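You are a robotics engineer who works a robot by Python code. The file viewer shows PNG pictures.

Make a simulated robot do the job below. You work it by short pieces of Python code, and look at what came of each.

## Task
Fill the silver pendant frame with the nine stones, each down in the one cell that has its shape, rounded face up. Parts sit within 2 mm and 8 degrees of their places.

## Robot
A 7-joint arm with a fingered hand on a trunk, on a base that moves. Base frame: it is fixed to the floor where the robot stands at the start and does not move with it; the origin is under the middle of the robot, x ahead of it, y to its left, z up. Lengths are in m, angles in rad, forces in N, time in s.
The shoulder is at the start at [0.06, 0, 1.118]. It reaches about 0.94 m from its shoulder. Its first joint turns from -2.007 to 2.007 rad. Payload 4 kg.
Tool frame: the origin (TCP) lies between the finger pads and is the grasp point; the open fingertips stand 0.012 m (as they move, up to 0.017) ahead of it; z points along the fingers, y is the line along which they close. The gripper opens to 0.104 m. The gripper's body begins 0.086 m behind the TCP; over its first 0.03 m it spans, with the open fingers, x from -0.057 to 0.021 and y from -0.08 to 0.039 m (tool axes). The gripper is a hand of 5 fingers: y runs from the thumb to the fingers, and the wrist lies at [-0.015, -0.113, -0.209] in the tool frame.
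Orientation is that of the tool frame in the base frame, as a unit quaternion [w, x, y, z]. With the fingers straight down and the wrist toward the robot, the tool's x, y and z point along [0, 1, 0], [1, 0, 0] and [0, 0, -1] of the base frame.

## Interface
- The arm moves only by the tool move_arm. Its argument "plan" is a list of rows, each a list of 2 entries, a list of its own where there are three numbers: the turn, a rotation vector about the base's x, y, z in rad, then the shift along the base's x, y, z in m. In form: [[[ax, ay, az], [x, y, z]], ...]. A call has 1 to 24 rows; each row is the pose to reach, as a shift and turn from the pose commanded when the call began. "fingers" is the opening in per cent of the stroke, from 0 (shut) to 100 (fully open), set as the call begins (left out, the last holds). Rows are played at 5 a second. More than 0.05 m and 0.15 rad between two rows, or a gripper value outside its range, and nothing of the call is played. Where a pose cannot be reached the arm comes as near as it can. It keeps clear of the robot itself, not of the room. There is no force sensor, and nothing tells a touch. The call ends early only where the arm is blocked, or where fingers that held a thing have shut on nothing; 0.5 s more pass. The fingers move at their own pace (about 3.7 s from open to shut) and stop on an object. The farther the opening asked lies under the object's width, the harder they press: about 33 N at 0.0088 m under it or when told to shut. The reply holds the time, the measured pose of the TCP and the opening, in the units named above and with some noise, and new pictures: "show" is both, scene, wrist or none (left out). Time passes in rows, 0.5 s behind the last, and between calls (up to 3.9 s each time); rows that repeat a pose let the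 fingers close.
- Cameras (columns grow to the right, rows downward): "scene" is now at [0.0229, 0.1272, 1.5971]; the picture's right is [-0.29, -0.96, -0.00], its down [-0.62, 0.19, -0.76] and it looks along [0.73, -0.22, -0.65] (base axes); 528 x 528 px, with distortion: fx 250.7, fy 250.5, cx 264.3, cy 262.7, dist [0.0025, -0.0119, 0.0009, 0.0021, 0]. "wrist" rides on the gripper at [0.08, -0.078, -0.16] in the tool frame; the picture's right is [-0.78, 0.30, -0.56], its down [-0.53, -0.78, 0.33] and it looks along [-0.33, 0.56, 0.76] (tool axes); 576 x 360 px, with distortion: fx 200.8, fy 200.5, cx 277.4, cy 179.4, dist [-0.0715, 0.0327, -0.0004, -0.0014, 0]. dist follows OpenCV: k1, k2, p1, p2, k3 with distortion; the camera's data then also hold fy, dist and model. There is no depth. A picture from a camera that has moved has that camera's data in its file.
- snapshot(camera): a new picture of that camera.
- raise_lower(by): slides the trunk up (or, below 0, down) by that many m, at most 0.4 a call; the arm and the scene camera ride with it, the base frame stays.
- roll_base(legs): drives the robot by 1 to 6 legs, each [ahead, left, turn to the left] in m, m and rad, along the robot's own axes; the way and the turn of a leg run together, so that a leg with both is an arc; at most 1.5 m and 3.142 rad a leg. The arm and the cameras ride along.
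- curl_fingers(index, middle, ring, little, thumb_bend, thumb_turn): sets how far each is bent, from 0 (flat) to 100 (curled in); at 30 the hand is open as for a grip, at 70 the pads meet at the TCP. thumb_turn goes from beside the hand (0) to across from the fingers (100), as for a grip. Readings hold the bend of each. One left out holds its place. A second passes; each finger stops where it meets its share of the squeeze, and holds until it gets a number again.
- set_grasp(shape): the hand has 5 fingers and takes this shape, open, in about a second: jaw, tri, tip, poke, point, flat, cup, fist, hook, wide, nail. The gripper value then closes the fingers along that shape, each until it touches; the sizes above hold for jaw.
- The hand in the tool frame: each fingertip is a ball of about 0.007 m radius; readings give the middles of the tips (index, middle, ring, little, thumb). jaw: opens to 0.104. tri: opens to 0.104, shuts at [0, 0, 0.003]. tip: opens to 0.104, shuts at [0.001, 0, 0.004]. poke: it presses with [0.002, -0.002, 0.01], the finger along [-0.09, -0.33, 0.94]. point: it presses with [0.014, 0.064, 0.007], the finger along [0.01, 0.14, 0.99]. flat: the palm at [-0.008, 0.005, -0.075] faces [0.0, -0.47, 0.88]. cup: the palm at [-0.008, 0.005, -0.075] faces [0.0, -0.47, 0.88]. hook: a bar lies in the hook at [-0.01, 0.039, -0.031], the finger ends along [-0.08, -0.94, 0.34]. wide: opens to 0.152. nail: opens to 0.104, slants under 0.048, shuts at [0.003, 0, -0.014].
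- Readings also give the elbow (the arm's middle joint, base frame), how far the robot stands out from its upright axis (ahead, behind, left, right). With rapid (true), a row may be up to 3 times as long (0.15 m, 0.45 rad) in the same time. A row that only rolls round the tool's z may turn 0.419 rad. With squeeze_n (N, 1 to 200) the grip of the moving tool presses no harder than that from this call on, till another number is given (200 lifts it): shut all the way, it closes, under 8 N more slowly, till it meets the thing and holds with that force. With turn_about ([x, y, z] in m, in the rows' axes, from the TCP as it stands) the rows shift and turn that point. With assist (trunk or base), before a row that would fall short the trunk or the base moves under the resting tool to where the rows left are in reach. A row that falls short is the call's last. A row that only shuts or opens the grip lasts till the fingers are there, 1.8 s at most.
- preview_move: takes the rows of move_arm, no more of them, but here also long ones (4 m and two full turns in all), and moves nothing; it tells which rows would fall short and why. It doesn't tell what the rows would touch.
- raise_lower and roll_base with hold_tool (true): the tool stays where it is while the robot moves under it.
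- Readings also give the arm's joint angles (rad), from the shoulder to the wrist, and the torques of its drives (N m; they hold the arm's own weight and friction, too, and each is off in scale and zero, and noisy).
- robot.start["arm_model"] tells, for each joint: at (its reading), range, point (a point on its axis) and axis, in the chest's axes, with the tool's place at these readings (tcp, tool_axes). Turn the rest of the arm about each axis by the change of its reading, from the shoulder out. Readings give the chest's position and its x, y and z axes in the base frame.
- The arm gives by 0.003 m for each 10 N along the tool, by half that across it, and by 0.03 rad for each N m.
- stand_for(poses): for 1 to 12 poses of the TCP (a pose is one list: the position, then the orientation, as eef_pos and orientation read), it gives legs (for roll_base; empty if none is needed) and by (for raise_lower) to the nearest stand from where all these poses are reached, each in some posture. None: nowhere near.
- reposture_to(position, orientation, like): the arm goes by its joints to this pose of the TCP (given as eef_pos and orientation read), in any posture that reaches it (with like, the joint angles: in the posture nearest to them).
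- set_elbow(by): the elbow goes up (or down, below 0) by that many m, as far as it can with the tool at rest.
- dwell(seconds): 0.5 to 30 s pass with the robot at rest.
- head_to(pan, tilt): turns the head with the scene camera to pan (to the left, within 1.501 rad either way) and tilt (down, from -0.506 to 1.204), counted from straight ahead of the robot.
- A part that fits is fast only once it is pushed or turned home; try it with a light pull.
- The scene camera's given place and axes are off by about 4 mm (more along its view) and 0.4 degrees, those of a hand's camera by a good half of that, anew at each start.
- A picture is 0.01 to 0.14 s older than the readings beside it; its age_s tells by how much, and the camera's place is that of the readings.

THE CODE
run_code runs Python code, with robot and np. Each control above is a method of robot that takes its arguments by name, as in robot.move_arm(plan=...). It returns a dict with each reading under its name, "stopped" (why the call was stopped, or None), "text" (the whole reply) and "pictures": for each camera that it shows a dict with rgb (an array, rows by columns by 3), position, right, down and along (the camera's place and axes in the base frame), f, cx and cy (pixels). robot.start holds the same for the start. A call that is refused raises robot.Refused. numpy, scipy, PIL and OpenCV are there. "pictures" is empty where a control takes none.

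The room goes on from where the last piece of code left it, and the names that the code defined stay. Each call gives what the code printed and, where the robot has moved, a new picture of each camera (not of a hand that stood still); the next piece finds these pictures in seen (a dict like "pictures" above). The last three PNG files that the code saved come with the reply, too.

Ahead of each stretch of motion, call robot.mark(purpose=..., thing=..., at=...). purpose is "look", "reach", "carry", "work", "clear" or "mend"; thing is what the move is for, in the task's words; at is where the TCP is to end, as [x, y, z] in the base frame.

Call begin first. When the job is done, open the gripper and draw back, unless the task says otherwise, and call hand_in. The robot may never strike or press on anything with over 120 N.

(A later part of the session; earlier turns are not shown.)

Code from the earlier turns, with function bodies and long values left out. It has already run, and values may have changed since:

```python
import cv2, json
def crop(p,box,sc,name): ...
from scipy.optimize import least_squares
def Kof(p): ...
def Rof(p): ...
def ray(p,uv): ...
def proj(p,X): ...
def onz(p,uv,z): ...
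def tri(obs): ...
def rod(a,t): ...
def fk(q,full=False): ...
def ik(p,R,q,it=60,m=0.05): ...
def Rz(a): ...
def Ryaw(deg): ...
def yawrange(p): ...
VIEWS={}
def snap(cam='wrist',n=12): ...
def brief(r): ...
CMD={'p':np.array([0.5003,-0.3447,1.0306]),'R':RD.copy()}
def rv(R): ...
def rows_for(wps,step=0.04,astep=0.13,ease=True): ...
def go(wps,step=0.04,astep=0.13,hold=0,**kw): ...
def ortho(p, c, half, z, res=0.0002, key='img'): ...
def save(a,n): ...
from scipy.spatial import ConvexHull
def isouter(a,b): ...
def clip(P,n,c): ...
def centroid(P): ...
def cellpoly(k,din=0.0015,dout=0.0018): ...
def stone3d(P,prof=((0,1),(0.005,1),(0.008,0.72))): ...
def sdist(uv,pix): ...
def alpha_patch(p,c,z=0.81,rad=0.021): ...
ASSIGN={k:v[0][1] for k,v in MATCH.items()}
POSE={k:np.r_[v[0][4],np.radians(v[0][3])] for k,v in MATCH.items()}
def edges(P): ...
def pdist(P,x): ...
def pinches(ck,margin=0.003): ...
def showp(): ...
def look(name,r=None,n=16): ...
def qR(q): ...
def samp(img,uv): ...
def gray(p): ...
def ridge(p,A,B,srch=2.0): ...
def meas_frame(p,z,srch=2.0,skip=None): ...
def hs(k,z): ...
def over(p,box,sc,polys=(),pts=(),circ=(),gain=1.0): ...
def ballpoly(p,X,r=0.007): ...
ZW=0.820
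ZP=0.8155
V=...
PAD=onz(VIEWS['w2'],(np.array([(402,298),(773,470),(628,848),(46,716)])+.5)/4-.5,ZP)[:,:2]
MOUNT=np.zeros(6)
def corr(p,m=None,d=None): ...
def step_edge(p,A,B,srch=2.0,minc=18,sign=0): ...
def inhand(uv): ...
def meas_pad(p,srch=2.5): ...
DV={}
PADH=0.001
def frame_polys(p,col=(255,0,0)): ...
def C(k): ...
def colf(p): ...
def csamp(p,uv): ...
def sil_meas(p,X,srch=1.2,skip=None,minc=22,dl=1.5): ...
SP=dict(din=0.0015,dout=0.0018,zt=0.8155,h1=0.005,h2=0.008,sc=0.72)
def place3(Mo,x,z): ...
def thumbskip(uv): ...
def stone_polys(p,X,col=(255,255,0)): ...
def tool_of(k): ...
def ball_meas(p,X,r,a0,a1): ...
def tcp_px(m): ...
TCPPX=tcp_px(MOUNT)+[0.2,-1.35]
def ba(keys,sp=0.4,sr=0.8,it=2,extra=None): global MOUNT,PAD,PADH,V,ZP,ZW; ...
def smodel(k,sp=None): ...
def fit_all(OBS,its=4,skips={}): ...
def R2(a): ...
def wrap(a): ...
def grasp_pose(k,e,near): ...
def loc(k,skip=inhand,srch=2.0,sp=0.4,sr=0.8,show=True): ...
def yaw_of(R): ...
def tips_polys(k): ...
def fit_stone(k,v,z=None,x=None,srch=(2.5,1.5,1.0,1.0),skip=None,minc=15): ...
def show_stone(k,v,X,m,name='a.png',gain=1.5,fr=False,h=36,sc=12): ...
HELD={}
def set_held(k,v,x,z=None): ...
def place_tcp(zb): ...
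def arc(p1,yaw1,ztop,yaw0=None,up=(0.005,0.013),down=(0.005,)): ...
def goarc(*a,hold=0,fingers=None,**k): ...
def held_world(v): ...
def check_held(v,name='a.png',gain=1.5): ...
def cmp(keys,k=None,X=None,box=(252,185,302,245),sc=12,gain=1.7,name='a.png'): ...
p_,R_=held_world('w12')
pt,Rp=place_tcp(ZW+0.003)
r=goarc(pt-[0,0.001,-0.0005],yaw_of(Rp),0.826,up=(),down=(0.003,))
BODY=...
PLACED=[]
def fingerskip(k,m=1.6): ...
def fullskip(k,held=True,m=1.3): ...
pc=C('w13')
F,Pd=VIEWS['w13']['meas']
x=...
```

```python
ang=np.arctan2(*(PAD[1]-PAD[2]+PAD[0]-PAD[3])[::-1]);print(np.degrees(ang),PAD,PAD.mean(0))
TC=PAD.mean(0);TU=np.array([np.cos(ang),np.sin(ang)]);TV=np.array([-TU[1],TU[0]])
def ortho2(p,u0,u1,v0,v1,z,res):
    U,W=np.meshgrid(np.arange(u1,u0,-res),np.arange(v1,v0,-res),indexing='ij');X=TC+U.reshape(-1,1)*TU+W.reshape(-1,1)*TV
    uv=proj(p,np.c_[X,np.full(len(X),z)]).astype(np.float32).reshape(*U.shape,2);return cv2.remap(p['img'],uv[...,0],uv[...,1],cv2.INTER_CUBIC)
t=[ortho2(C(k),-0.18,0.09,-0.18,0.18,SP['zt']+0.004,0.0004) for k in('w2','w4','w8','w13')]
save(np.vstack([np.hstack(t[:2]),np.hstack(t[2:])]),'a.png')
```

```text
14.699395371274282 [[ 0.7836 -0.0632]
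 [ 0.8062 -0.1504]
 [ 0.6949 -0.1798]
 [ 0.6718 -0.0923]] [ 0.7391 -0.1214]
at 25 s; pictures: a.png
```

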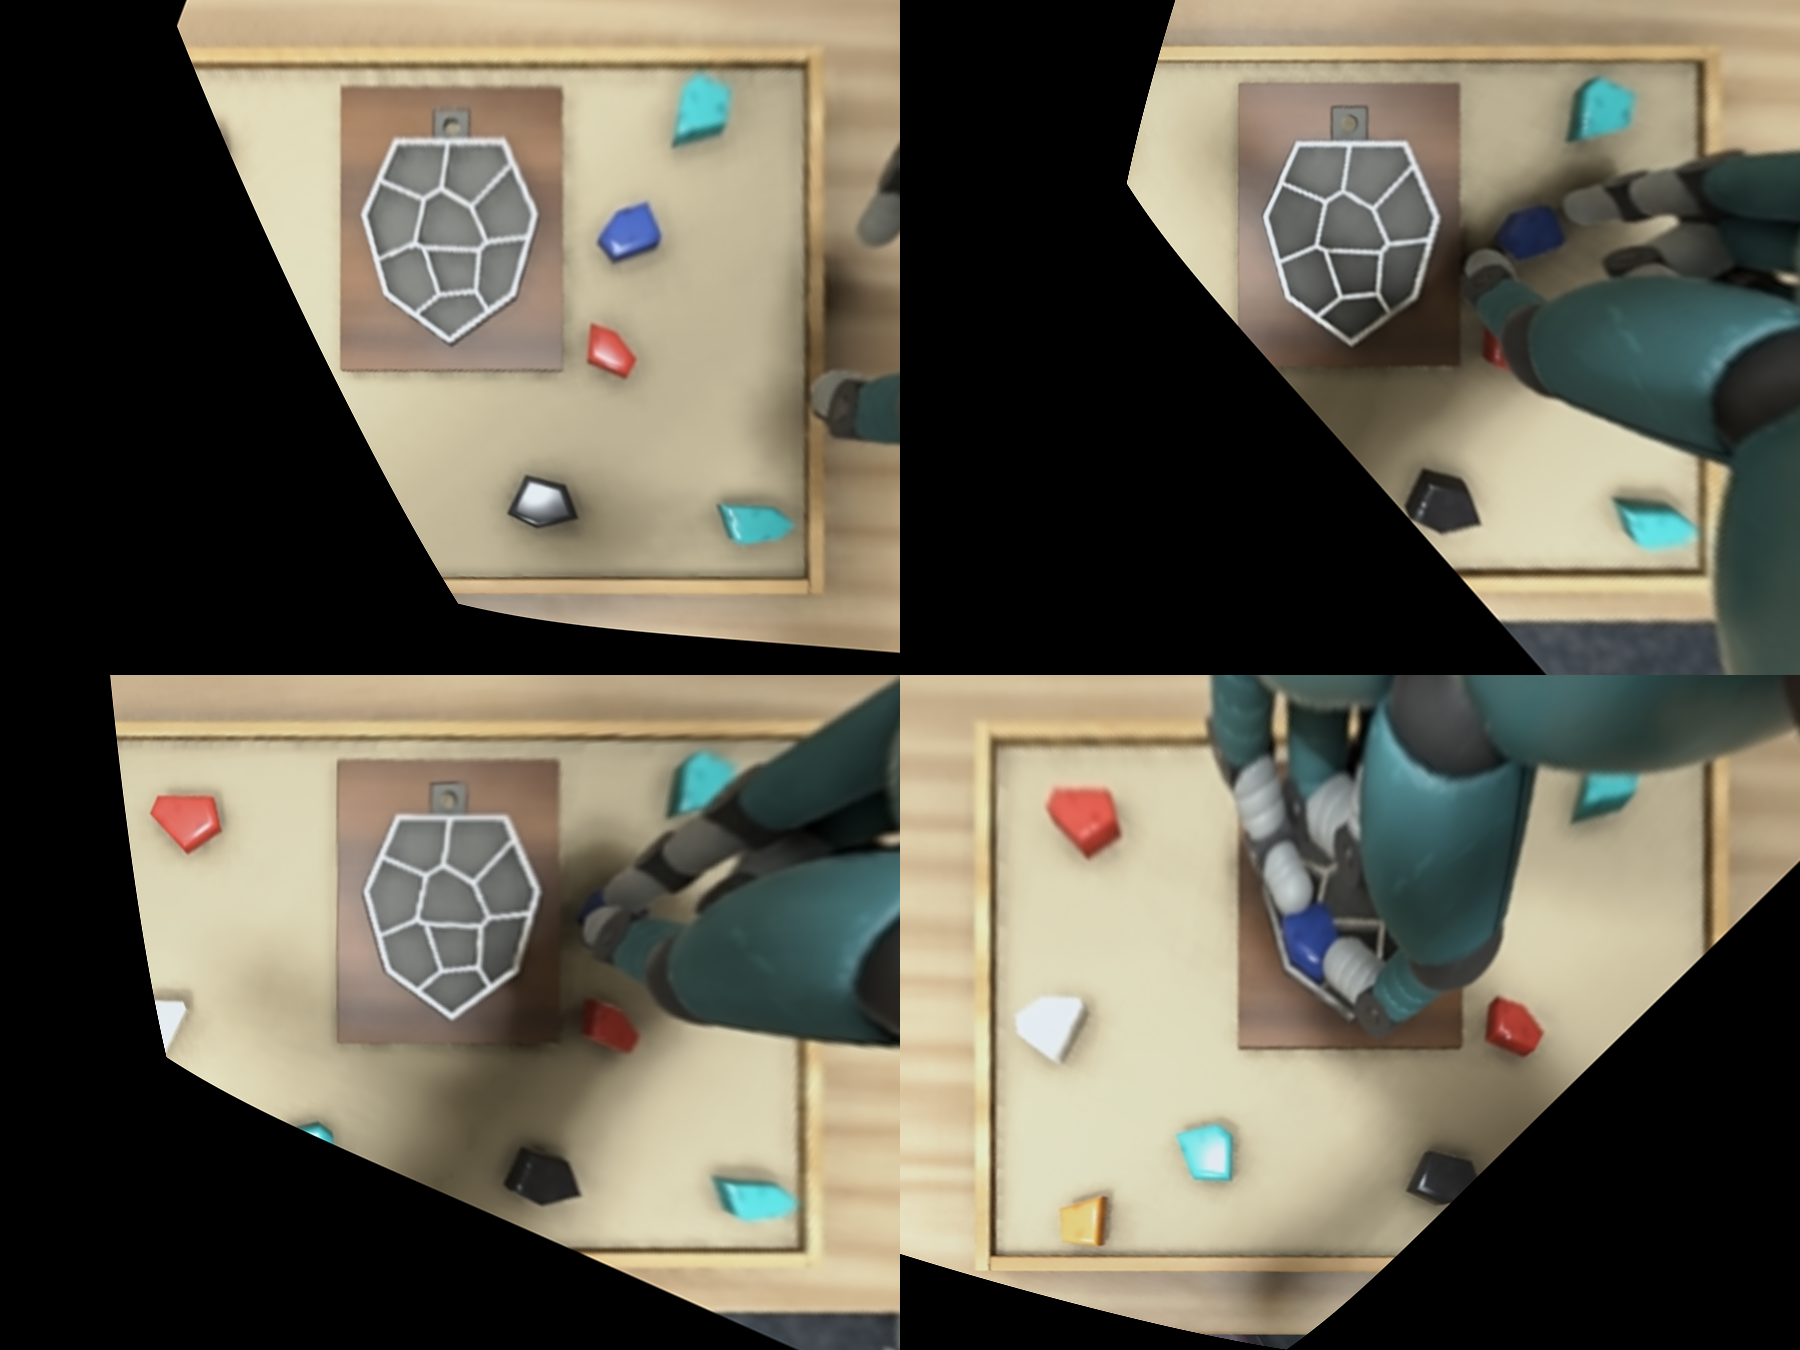

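```python
RIM=np.array([ang,0.0644,-0.140,0.143,-0.1425,SP['zt']+0.002])
def rim_pt(rim,side,t):
    side=np.asarray(side);t=np.asarray(t,float);u=np.where(side<2,rim[1+side],t);v=np.where(side<2,t,rim[1+side])
    return np.c_[TC+np.c_[u,v]@R2(rim[0]).T,np.full(np.size(t),rim[5])]
def valley(p,A,B,srch):
    ts=np.linspace(0,1,14)[:,None];uv=proj(p,A+(B-A)*ts)
    if uv.min()<5 or uv[:,0].max()>570 or uv[:,1].max()>354 or ((A-p['position'])@p['along'])<0.05:return None
    t=uv[-1]-uv[0];t/=np.linalg.norm(t);n=np.array([-t[1],t[0]]);o=np.arange(-srch-3,srch+3.01,0.1)
    S=-samp(gray(p),uv[:,None]+o[None,:,None]*n);pr=S.mean(0)
    i=np.argmax(np.where(abs(o)<=srch,pr,-1e9));lo=max(pr[max(0,i-25):i+1].min(),pr[i:i+26].min())
    if pr[i]-lo<22 or S[:,i].std()>0.35*(pr[i]-lo):return None
    w=np.clip(pr-(lo+0.4*(pr[i]-lo)),0,None)*(abs(o-o[i])<2.2)
    return proj(p,(A+B)/2)[0]+n*(w@o)/w.sum(),n
BIG=np.array([(245,190),(285,150),(322,130),(576,130),(576,360),(370,360),(335,290),(290,296),(246,275)],np.float32)
def inbig(uv): return any(cv2.pointPolygonTest(BIG,(float(u),float(v)),False)>=0 for u,v in uv)
def meas_rim(p,srch):
    out=[]
    for sd in range(4):
        for t in (np.arange(-0.13,0.131,0.02) if sd<2 else np.arange(-0.128,0.055,0.02)):
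            A,B=rim_pt(RIM,[sd,sd],[t-.008,t+.008])
            if inbig(proj(p,[A,B])):continue
            q=valley(p,A,B,srch)
            if q:out.append((sd,t)+q)
    return out
def meas_stone(p,k,x,srch,skip):
    Mo=smodel(k);X=place3(Mo,x,SP['zt']);uv=proj(p,X)
    if ((X-p['position'])@p['along']).min()<0.05 or uv.min()<3 or uv[:,0].max()>572 or uv[:,1].max()>358 or skip(uv):return None
    m=sil_meas(p,X,srch,None,22,2.0)
    if len(m)<10:return None
    h=ConvexHull(uv);j=(m@h.equations[:,:2].T+h.equations[:,2]).argmax(1);a,b=h.simplices[j].T;d=uv[b]-uv[a];t=(((m-uv[a])*d).sum(1)/(d*d).sum(1))[:,None]
    return Mo[a]*(1-t)+Mo[b]*t,m,h.equations[j,:2]
LOOSE=['red1','white','orange','tq1','tq2','red2','black','tq3']
VN=list(V)
def measure(k,srch=1.3):
    v=VIEWS[k];gray(v);colf(v);p=C(k);F=meas_frame(p,ZW,srch,v.get('skip',inhand));Pd=meas_pad(p);Rm=meas_rim(p,srch+.7);v.setdefault('loose',list(LOOSE))
    Sx={q:m for q in v['loose'] if q!='white' and (m:=meas_stone(p,q,POSE0[q],srch,inbig)) is not None}
    ix=VN.index;A=dict(fa=np.array([ix(q[0]) for q in F],int),fb=np.array([ix(q[1]) for q in F],int),ft=np.array([q[2] for q in F]).reshape(-1,1),pi=np.array([q[0] for q in Pd],int),pu=np.array([q[1] for q in Pd]).reshape(-1,1),ps=np.array([q[4] for q in Pd]),rs=np.array([q[0] for q in Rm],int),rt=np.array([q[1] for q in Rm]),S={q:m[0] for q,m in Sx.items()})
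    A['uv']=np.vstack([np.reshape([q[3] for q in F]+[q[2] for q in Pd]+[q[2] for q in Rm],(-1,2))]+[m[1] for m in Sx.values()]);A['n']=np.vstack([np.reshape([q[4] for q in F]+[q[3] for q in Pd]+[q[3] for q in Rm],(-1,2))]+[m[2] for m in Sx.values()])
    A['ty']=np.r_[[0]*len(F),[1]*len(Pd),[2]*len(Rm),[3]*sum(len(m[1]) for m in Sx.values())].astype(int);A['sg']=np.array([.15,.3,.2,.5])[A['ty']];v['A']=A;return A
def world(): return dict(zw=ZW,zp=ZP,ph=PADH,pad=PAD,vv=np.array([V[n] for n in VN]),rim=RIM,zt=SP['zt'],pose=POSE0)
def pts3(A,w):
    vv,pad=w['vv'],w['pad']
    return np.vstack([np.c_[vv[A['fa']]*(1-A['ft'])+vv[A['fb']]*A['ft'],np.full(len(A['fa']),w['zw'])],np.c_[pad[A['pi']]*(1-A['pu'])+pad[(A['pi']+1)%4]*A['pu'],w['zp']-w['ph']*A['ps']],rim_pt(w['rim'],A['rs'],A['rt'])]+[place3(m,w['pose'][q],w['zt']) for q,m in A['S'].items()])
def resid(k,m,d,X): A=VIEWS[k]['A'];return ((proj(corr(VIEWS[k],m,d),X)-A['uv'])*A['n']).sum(1)
def rep(k):
    A=VIEWS[k]['A'];e=resid(k,None,DV[k],pts3(A,world()));return k+' '+' '.join('%s%d:%.2f'%(c,(A['ty']==i).sum(),np.sqrt(np.mean(e[A['ty']==i]**2)) if (A['ty']==i).any() else 0) for i,c in enumerate('FPRS'))+' dv '+str(DV[k].round(1))
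def loc(k,skip=None,show=True):
    DV[k]=np.zeros(6)
    for sr in(2.2,1.5,1.2):
        VIEWS[k]['skip']=skip or fullskip(k,HELD.get('k') is not None);A=measure(k,sr);X=pts3(A,world())
        R=least_squares(lambda d:np.r_[d[:3]/.75,d[3:]/.8,resid(k,None,d,X)/A['sg']],DV[k],loss='soft_l1');DV[k]=R.x
    tp,Rt=tool_of(k);c=VIEWS[k]['r']['cmd']
    if show:print(rep(k),'\n   tcp',tp,'act-cmd',((tp-c[0])*1e3).round(2),(rv(Rt@c[1].T)*1e3).round(1))
    return tp,Rt
def ba(keys,srs=(1.3,),remeas=True):
    global V,PAD,ZW,ZP,MOUNT,PADH,RIM
    for sr in srs:
        for k in keys:
            if remeas or 'A' not in VIEWS[k]:measure(k,sr)
        sk=list(POSE0);w0=world();nv=len(VN);ng=6+4+8+2*nv+6+3*len(sk);m0=MOUNT.copy();d0=np.array([DV[k] for k in keys])
        def un(y):
            i=18+2*nv
            return m0+y[:6],dict(zw=w0['zw']+y[6]*1e-3,zp=w0['zp']+y[7]*1e-3,ph=w0['ph']+y[8]*1e-3,zt=w0['zt']+y[9]*1e-3,pad=w0['pad']+y[10:18].reshape(4,2)*1e-3,vv=w0['vv']+y[18:i].reshape(-1,2)*1e-3,rim=w0['rim']+y[i:i+6]*1e-3,pose={q:w0['pose'][q]+d*[1e-3,1e-3,.05] for q,d in zip(sk,y[i+6:ng].reshape(-1,3))}),d0+y[ng:].reshape(-1,6)
        def f(y):
            m,w,dv=un(y);vv=w['vv'];ix=VN.index;out=[m[:3]/2,m[3:]/4,y[8:ng]/10,(tcp_px(m)-TCPPX)/0.4]
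            for j in range(7):
                u=vv[ix('O%d'%((j+1)%7))]-vv[ix('O%d'%j)];q=vv[ix('T%d'%j)]-vv[ix('O%d'%j)];out.append([(u[0]*q[1]-u[1]*q[0])/np.linalg.norm(u)/5e-5])
            for k,d in zip(keys,dv): A=VIEWS[k]['A'];e=resid(k,m,d,pts3(A,w))/A['sg'];out+=[d[:3]/.75,d[3:]/.8,np.sign(e)*np.sqrt(2*(np.sqrt(1+e*e)-1))]
            return np.concatenate(out)
        y=np.zeros(ng+6*len(keys))
        for it in range(5):
            e=f(y);J=np.array([(f(y+1e-3*np.eye(len(y))[i])-e)/1e-3 for i in range(len(y))]).T;dy=np.linalg.solve(J.T@J,-J.T@e);y+=dy*(0.7 if it<2 else 1)
        MOUNT,w,dv=un(y);ZW,ZP,PADH,PAD,RIM=w['zw'],w['zp'],w['ph'],w['pad'],w['rim'];SP['zt']=w['zt'];V=dict(zip(VN,w['vv']));POSE0.update(w['pose'])
        for k,d in zip(keys,dv):DV[k]=d
    for k in keys:print(rep(k))
    print('mount',MOUNT.round(2),'sd',np.sqrt(np.diag(np.linalg.inv(J.T@J)))[:10].round(2),'ZW %.4f ZP %.4f padh %.4f zt %.4f'%(ZW,ZP,PADH,SP['zt']),RIM)
POSE0={k:POSE[k].copy() for k in LOOSE}
VIEWS['w1']['loose']=[q for q in LOOSE if q!='black']
KEYS=['w%d'%i for i in range(1,14)]
ba(KEYS,(2.2,1.5,1.2))
print(POSE0)
for k in KEYS[1:]:
    tp,Rt=tool_of(k);r_=VIEWS[k]['r'];print(k,((tp-r_['cmd'][0])*1e3).round(1),((tp-r_['eef_pos'])*1e3).round(1))
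```

```text
w1 F55:0.12 P24:0.14 R24:0.09 S95:0.41 dv [-0.1  0.4  0.7  0.6 -0.   0.2]
w2 F55:0.05 P24:0.11 R22:0.03 S151:0.21 dv [-0.7  0.7 -0.1 -0.1  0.2 -0.4]
w3 F55:0.05 P17:0.10 R14:0.07 S39:0.15 dv [-0.3  0.1 -0.9 -0.1  0.3  1.6]
w4 F55:0.04 P16:0.08 R12:0.05 S0:0.00 dv [-1.1  0.4  0.4  0.1  0.2 -0.5]
w5 F55:0.03 P16:0.07 R12:0.04 S0:0.00 dv [-0.   0.8  0.2  0.   0.2 -0.1]
w6 F55:0.05 P17:0.08 R11:0.04 S0:0.00 dv [ 0.8  0.   0.5  0.  -0.2 -0.4]
w7 F55:0.07 P14:0.05 R12:0.04 S40:0.14 dv [-0.4 -0.5 -0.7 -0.1 -0.   0.5]
w8 F55:0.06 P15:0.14 R15:0.04 S132:0.25 dv [ 0.2 -0.4 -0.6 -0.  -0.  -0.9]
w9 F54:0.04 P16:0.05 R13:0.05 S40:0.11 dv [-0.1  0.   0.9 -0.1  0.1 -0.5]
w10 F49:0.03 P15:0.05 R11:0.07 S0:0.00 dv [ 0.4 -0.  -0.1  0.1 -0.4  0. ]
w11 F50:0.04 P14:0.05 R11:0.08 S0:0.00 dv [ 1.5 -0.7  0.4 -0.1  0.1 -0.4]
w12 F55:0.06 P16:0.06 R13:0.05 S0:0.00 dv [-0.1  0.1 -0.7  0.3 -0.   0.5]
w13 F6:0.12 P6:0.23 R20:0.06 S123:0.33 dv [ 0.5 -0.1  0.2 -0.2 -0.5  0.7]
mount [-0.11  0.1   0.61  1.67  0.21 -7.17] sd [0.41 0.46 0.91 1.42 0.99 1.76 0.89 0.9  0.41 0.89] ZW 0.8192 ZP 0.8149 padh 0.0018 zt 0.8136 [ 0.2561  0.0661 -0.1422  0.1444 -0.1437  0.8145]
{'red1': array([ 0.7433, -0.011 ,  2.3158]), 'white': array([ 0.6606, -0.0163,  1.123 ]), 'orange': array([ 0.5898, -0.0507, -1.6128]), 'tq1': array([ 0.6268, -0.0917,  1.9422]), 'tq2': array([ 0.8089, -0.2068,  2.5898]), 'red2': array([ 0.7058, -0.1957, -1.0262]), 'black': array([ 0.6404, -0.1852,  1.5271]), 'tq3': array([ 0.6538, -0.2691,  1.7984])}
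w2 [-0.7  1.6  0.3] [-0.4  0.7  0.5]
w3 [-1.4  1.2 -0.4] [ 0.7  1.8 -0.9]
w4 [-0.4  2.3  0.4] [ 1.6  2.2 -0.4]
w5 [-0.   2.6  1.5] [ 1.6  1.4 -0.1]
w6 [-0.4  1.1  1.1] [ 0.4  1.3 -0.8]
w7 [-0.8  2.2  0.1] [ 0.7  1.3 -1.8]
w8 [ 26.7 -53.7  17.1] [ 0.5  1.3 -1. ]
w9 [-1.2  1.  -0.6] [ 0.3  1.2 -0.6]
w10 [-0.9  1.4 -0.6] [ 0.6  1.5 -1. ]
w11 [-1.5  1.6 -0.4] [ 0.   2.3 -2.1]
w12 [-0.6  1.3 -0.7] [ 0.6  1.6 -0.5]
w13 [-1.2  1.1 -0.2] [-0.2  1.9  0.4]
at 25 s; pictures: none, as the robot has not moved
```

```python
POSE.update({k:v.copy() for k,v in POSE0.items()})
x,m=fit_stone('blue','w11');set_held('blue','w11',x)
p_,R_=held_world('w12');x,m=fit_stone('blue','w12',z=p_[2]-0.0017,x=np.r_[p_[:2],np.radians(-88)]);set_held('blue','w12',x,p_[2]-0.0017)
def show_pred(v,name='a.png',gain=1.15,box=(250,185,310,250),sc=14):
    pc=C(v);p_,R_=held_world(v);X=smodel(HELD['k'])@R_.T+p_;c=centroid(cellpoly(ASSIGN[HELD['k']]))
    save(np.hstack([over(pc,box,sc,gain=gain),over(pc,box,sc,frame_polys(pc)+stone_polys(pc,X)[:2],gain=gain)]),name)
    print('pred err mm',((p_[:2]-c)*1e3).round(2),'deg %.1f'%np.degrees(np.arctan2(R_[1,0],R_[0,0])),'bottom over wall %.1f'%((p_[2]-ZW)*1e3))
show_pred('w13')
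```

```text
blue w11 n 24 mean -0.08 sd 0.15 [ 0.7516 -0.1843] rot -86.5
held at [ 3.4055 -0.0944 -7.2862]
blue w12 n 24 mean 0.02 sd 0.15 [ 0.7526 -0.1844] rot -88.6
held at [ 3.6835 -0.0684 -5.5862]
pred err mm [-0.71 -0.28] deg 0.4 bottom over wall 3.5
at 25 s; pictures: a.png
```

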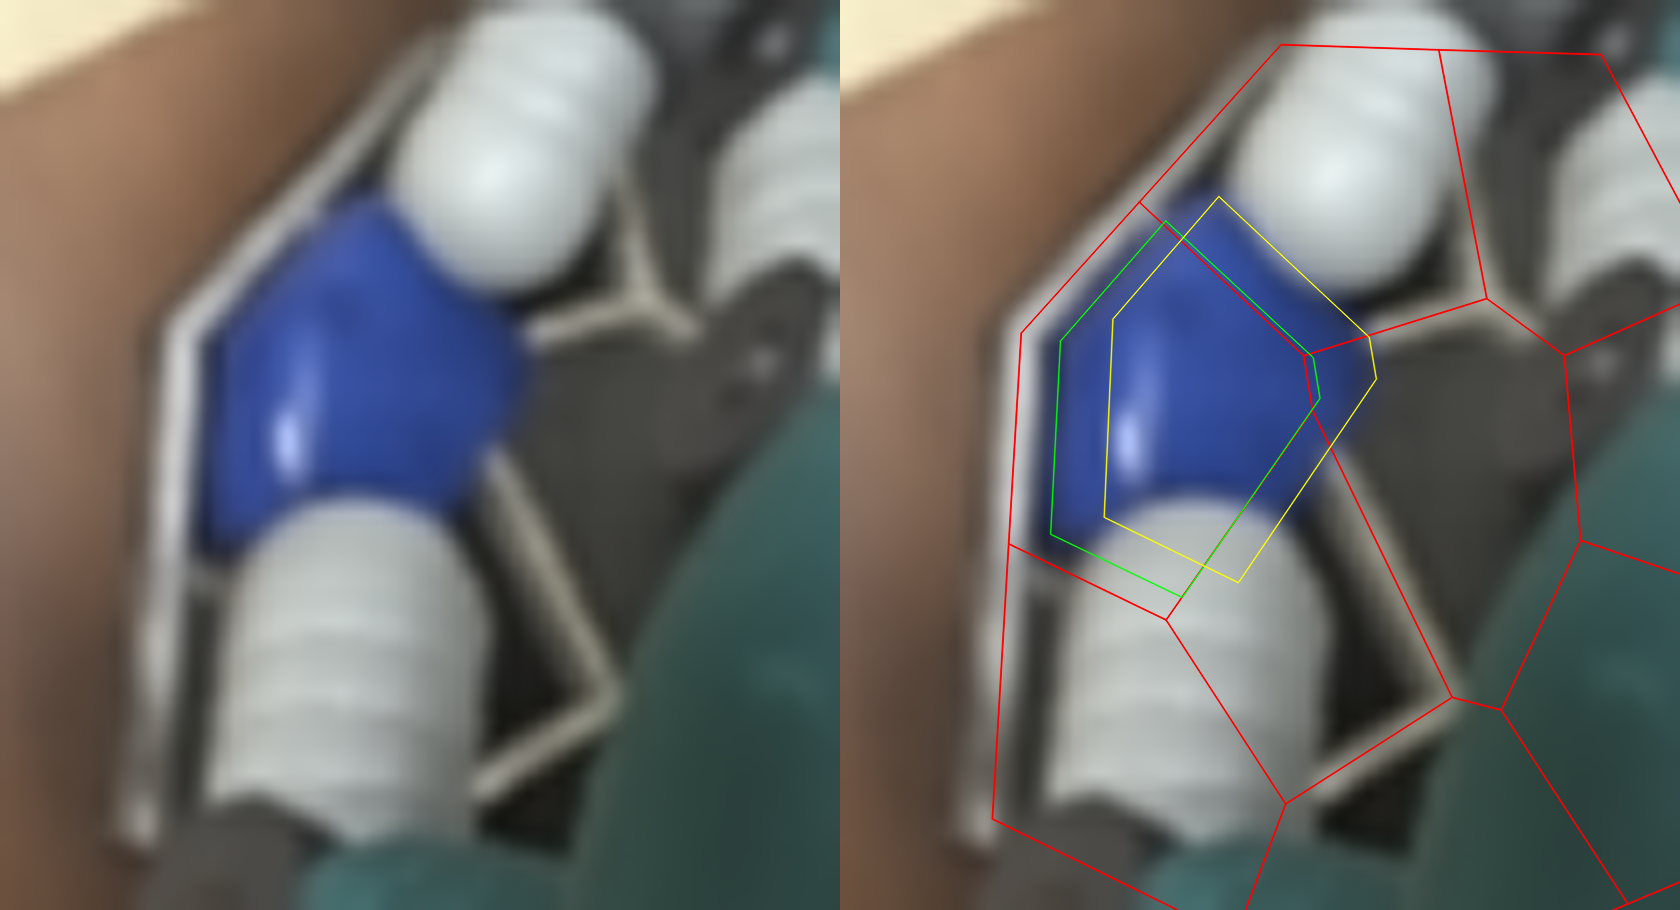

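```python
Rn=Rz(np.radians(-0.3))@CMD['R']
r=go([(CMD['p']+[0.0009,0.0003,-0.002],Rn),(CMD['p']+[0.0009,0.0003,-0.0052],Rn,0.0017)]);print(r['fingertips'],r['joint torques'])
p=look('w14');tp,Rt=loc('w14');show_pred('w14')
```

```text
{'stopped': None, 'time': 26.0, 'eef_pos': [0.7169, -0.1148, 0.8124], 'orientation': [-0.001, 0.353, 0.936, 0.002], 'width': 0.0166, 'bend': [73.0, 100.0, 100.0, 100.0, 50.0, 100.0], 'joint angles': [0.873, 1.089, 0.639, 1.625, 0.202, 0.422, -1.602], 'chest position': [0.1619, -0.0201, 1.1185]}
[[0.0033, 0.0146, -0.012], [-0.0089, -0.0032, -0.0562], [-0.0252, -0.0061, -0.0637], [-0.0357, -0.0059, -0.0686], [0.003, -0.017, -0.0146]] [-1.48, -15.25, 4.73, -4.06, 0.26, -0.16, -0.07]
w14 F4:0.17 P5:0.17 R20:0.10 S172:0.46 dv [ 0.3  0.4 -0.6  1.  -0.6  1.1] 
   tcp [ 0.7169 -0.1132  0.812 ] act-cmd [-1.07  1.33  0.01] [4.  1.5 0.1]
pred err mm [0.31 0.27] deg -0.1 bottom over wall -1.6
at 26 s; pictures: scene, wrist, a.png
```

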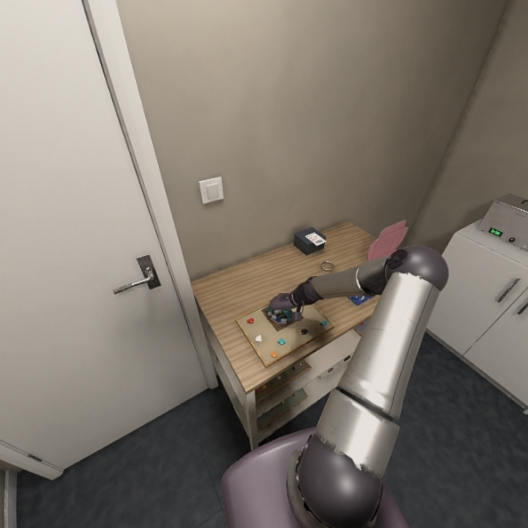

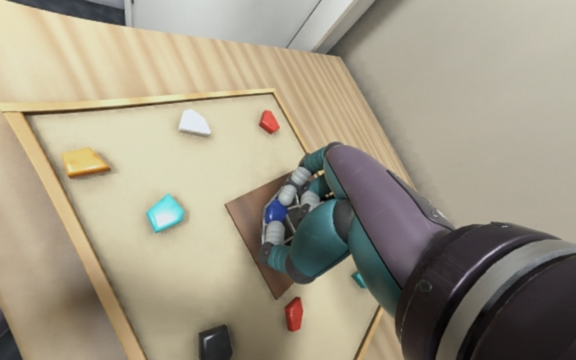

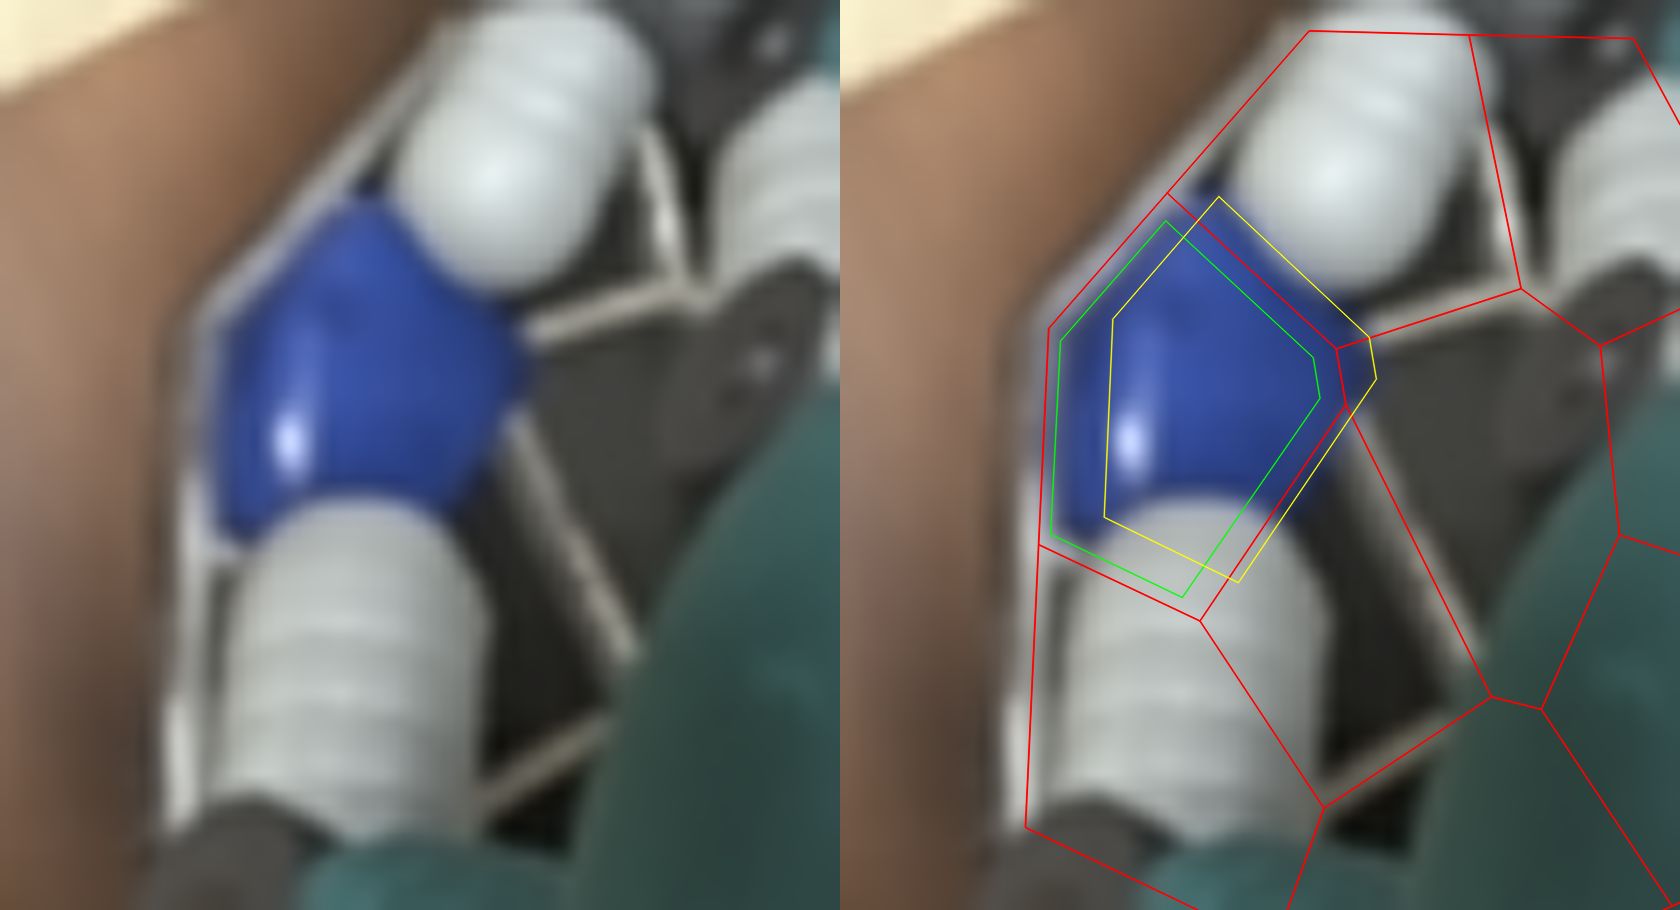

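```python
OFF=np.array([-0.0009,0.0013,-0.0004]);NOFF=np.array([0.0025,-0.0006,0])
def hover_for(k,e,near,h=0.010):
    pos,yaw,g=grasp_pose(k,e,near);return np.r_[pos,SP['zt']+h]-Ryaw(yaw)@NOFF,yaw,g
def release(op,name,lift=0.016):
    robot.mark(purpose='clear',thing=name,at=(CMD['p']+[0,0,lift]).tolist())
    P,R=CMD['p'].copy(),CMD['R']
    r=go([(P,R),(P+[0,0,0.002],R),(P+[0,0,0.007],R),(P+[0,0,lift],R)],fingers=op);PLACED.append(HELD['k']);HELD['k']=None;return r
def show_frame(v,name='b.png',zf=None):
    pc=C(v);c=proj(pc,np.r_[PAD.mean(0)-[0.003,0],ZW])[0].astype(int);h=58;c=np.clip(c,h,[575-h,359-h]);box=(c[0]-h,c[1]-h,c[0]+h,c[1]+h);pl=[]
    for q in PLACED: pl+=stone_polys(pc,place3(smodel(q),np.r_[centroid(cellpoly(ASSIGN[q])),0],zf or ZF))[1:2]
    save(np.hstack([over(pc,box,8,gain=1.15),over(pc,box,8,pl,gain=1.15)]),name)
ZF=ZW-0.003
r=release(26,'blue stone');print(r['fingertips'])
h,yaw,g=hover_for('red2',(0,3),-23);print(h,yaw)
robot.mark(purpose='reach',thing='small red stone',at=(h-[0,0,0.018]).tolist())
r=goarc(h-OFF,yaw,0.832,up=(),down=(),fingers=21);print(r['fingertips'],r['joint torques'])
p=look('w15');tp,Rt=loc('w15')
x,m=fit_stone('red2','w15');show_stone('red2','w15',place3(smodel('red2'),x,SP['zt']),m,h=44,sc=10,gain=1.2);show_frame('w15')
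```

```text
{'stopped': None, 'time': 28.0, 'eef_pos': [0.7165, -0.1151, 0.8281], 'orientation': [-0.001, 0.353, 0.936, 0.001], 'width': 0.026, 'bend': [71.0, 93.0, 97.0, 97.0, 50.0, 100.0], 'joint angles': [0.876, 1.051, 0.646, 1.637, 0.208, 0.442, -1.585], 'chest position': [0.1619, -0.02, 1.1184]}
[[0.0018, 0.0204, -0.0123], [-0.0082, -0.0041, -0.0479], [-0.0252, -0.0068, -0.058], [-0.0374, -0.007, -0.0642], [0.0019, -0.0204, -0.0153]]
[ 0.7034 -0.2025  0.8236] -22.839191594975773
{'stopped': None, 'time': 30.6, 'eef_pos': [0.7035, -0.2045, 0.8244], 'orientation': [-0.002, 0.833, 0.553, 0.002], 'width': 0.0212, 'bend': [72.0, 93.0, 95.0, 96.0, 50.0, 100.0], 'joint angles': [0.803, 0.911, 0.499, 1.887, 0.791, -0.363, -1.056], 'chest position': [0.1618, -0.0199, 1.1185]}
[[0.0028, 0.0185, -0.0141], [-0.0082, -0.0041, -0.0479], [-0.0246, -0.0074, -0.0557], [-0.0367, -0.0083, -0.0618], [0.0021, -0.0188, -0.0144]] [-2.02, -14.56, 2.79, -4.52, -0.22, -0.6, -0.06]
w15 F51:0.08 P24:0.29 R18:0.08 S26:0.29 dv [-0.3  0.1 -0.   0.3 -1.7 -0.9] 
   tcp [ 0.7035 -0.2033  0.8239] act-cmd [-0.73  0.57 -0.13] [ 5.2 -0.8  1.6]
red2 w15 n 32 mean -0.13 sd 0.31 [ 0.7057 -0.1957] rot -59.1
at 31 s; pictures: scene, wrist, a.png, b.png
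```

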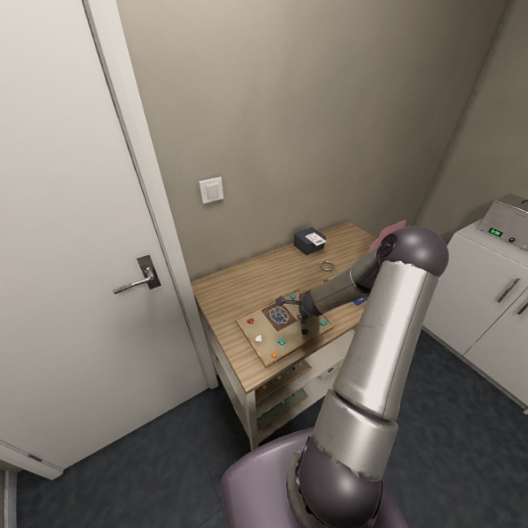

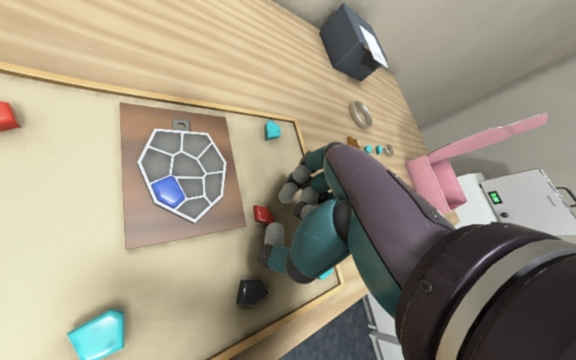

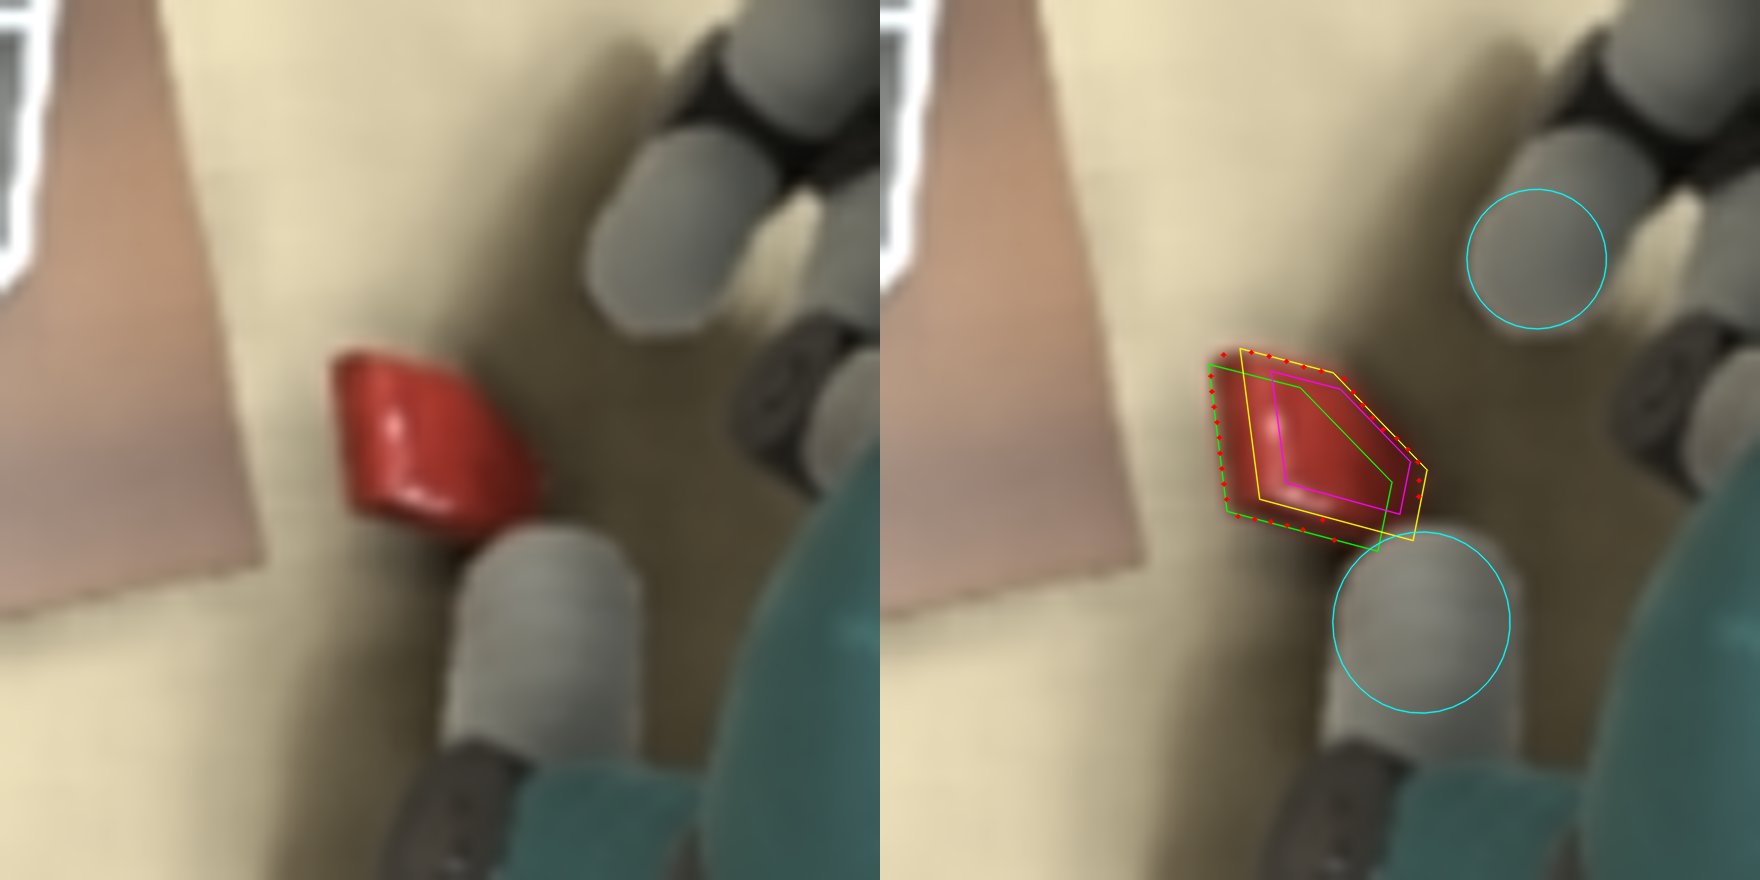

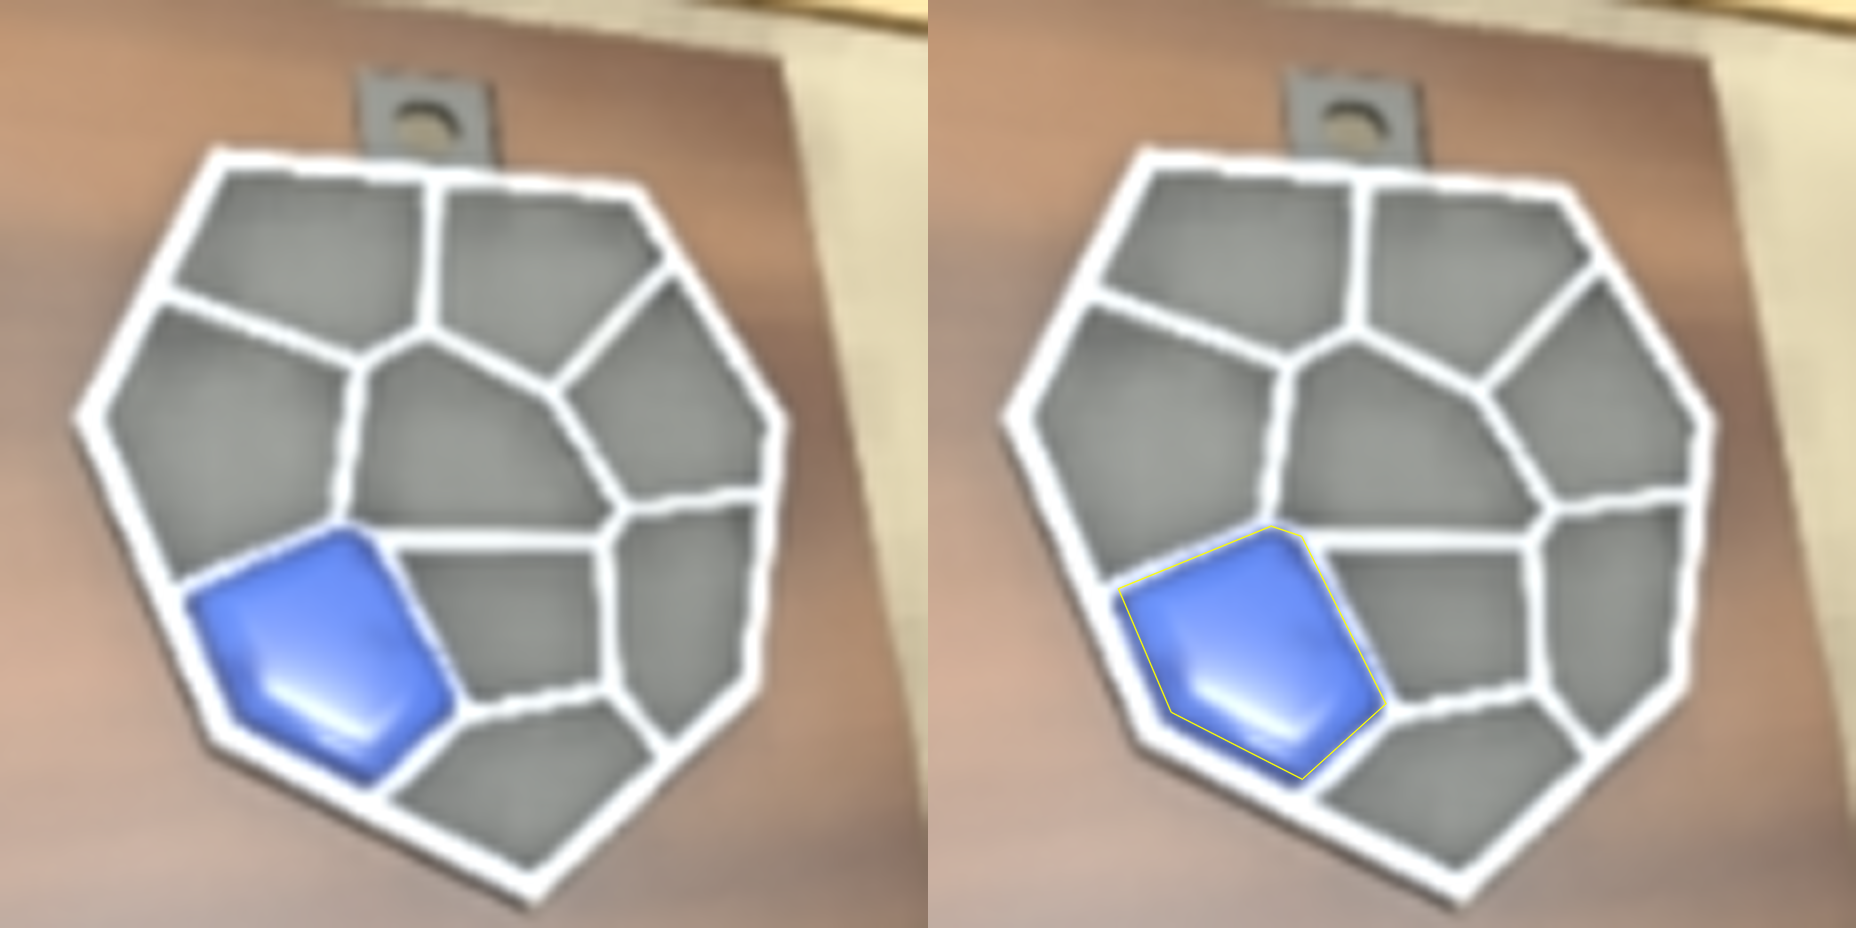

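```python
NV=[15]
def lk():
    NV[0]+=1;v='w%d'%NV[0];look(v);loc(v);return v
def grip(k,e,near,v,dz=-0.008,shift=(0,0),sq=5):
    pos,yaw,g=grasp_pose(k,e,near);Rg=Ryaw(yaw);tp,Rt=tool_of(v);off=(tp-CMD['p']+OFF)/2
    tg=np.r_[pos,SP['zt']+dz]-Rg@(NOFF-[*shift,0])-off
    if k in LOOSE:LOOSE.remove(k)
    r=go([(tg+[0,0,0.010],Rg),(tg+[0,0,0.003],Rg),(tg,Rg)]);print(r['fingertips'],r['joint torques'])
    r=go([(tg,Rg)],fingers=0,squeeze_n=sq);print(r['fingertips'],r['joint torques'])
    v=lk();x,m=fit_stone(k,v);set_held(k,v,x);show_stone(k,v,place3(smodel(k),x,SP['zt']),m,gain=1.4);return v
POSE['red2']=x
v=grip('red2',(0,3),-23,'w15',shift=(0.001,0))
```

```text
{'stopped': None, 'time': 31.7, 'eef_pos': [0.7035, -0.2039, 0.8061], 'orientation': [-0.003, 0.836, 0.549, 0.001], 'width': 0.0212, 'bend': [72.0, 93.0, 95.0, 96.0, 50.0, 100.0], 'joint angles': [0.808, 0.97, 0.51, 1.873, 0.745, -0.405, -1.028], 'chest position': [0.1617, -0.0199, 1.1186]}
[[0.0028, 0.0185, -0.0141], [-0.0082, -0.0041, -0.0479], [-0.0246, -0.0074, -0.0557], [-0.0367, -0.0083, -0.0618], [0.0021, -0.0188, -0.0144]] [-2.15, -14.63, 3.37, -4.09, -0.26, -0.38, -0.06]
{'stopped': None, 'time': 33.1, 'eef_pos': [0.7036, -0.2039, 0.8061], 'orientation': [-0.003, 0.835, 0.55, 0.001], 'width': 0.007, 'bend': [75.0, 97.0, 99.0, 99.0, 50.0, 100.0], 'joint angles': [0.806, 0.97, 0.51, 1.873, 0.745, -0.405, -1.03], 'chest position': [0.1618, -0.0199, 1.1186]}
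[[0.0044, 0.009, -0.0143], [-0.0085, -0.0047, -0.0525], [-0.0252, -0.0073, -0.0601], [-0.0362, -0.0077, -0.0659], [0.0027, -0.0133, -0.0145]] [-1.42, -14.99, 3.68, -4.07, -0.27, -0.49, 0.01]
w16 F51:0.06 P22:0.32 R15:0.10 S28:0.22 dv [-0.   0.3 -0.4  0.5 -2.2 -0.8] 
   tcp [ 0.7039 -0.2021  0.8053] act-cmd [-0.53  0.53 -0.55] [ 4.9  0.7 -1. ]
red2 w16 n 22 mean 0.07 sd 0.17 [ 0.7055 -0.1949] rot -58.1
held at [ 7.3074 -1.3612 -8.2544]
at 33 s; pictures: scene, wrist, a.png
```

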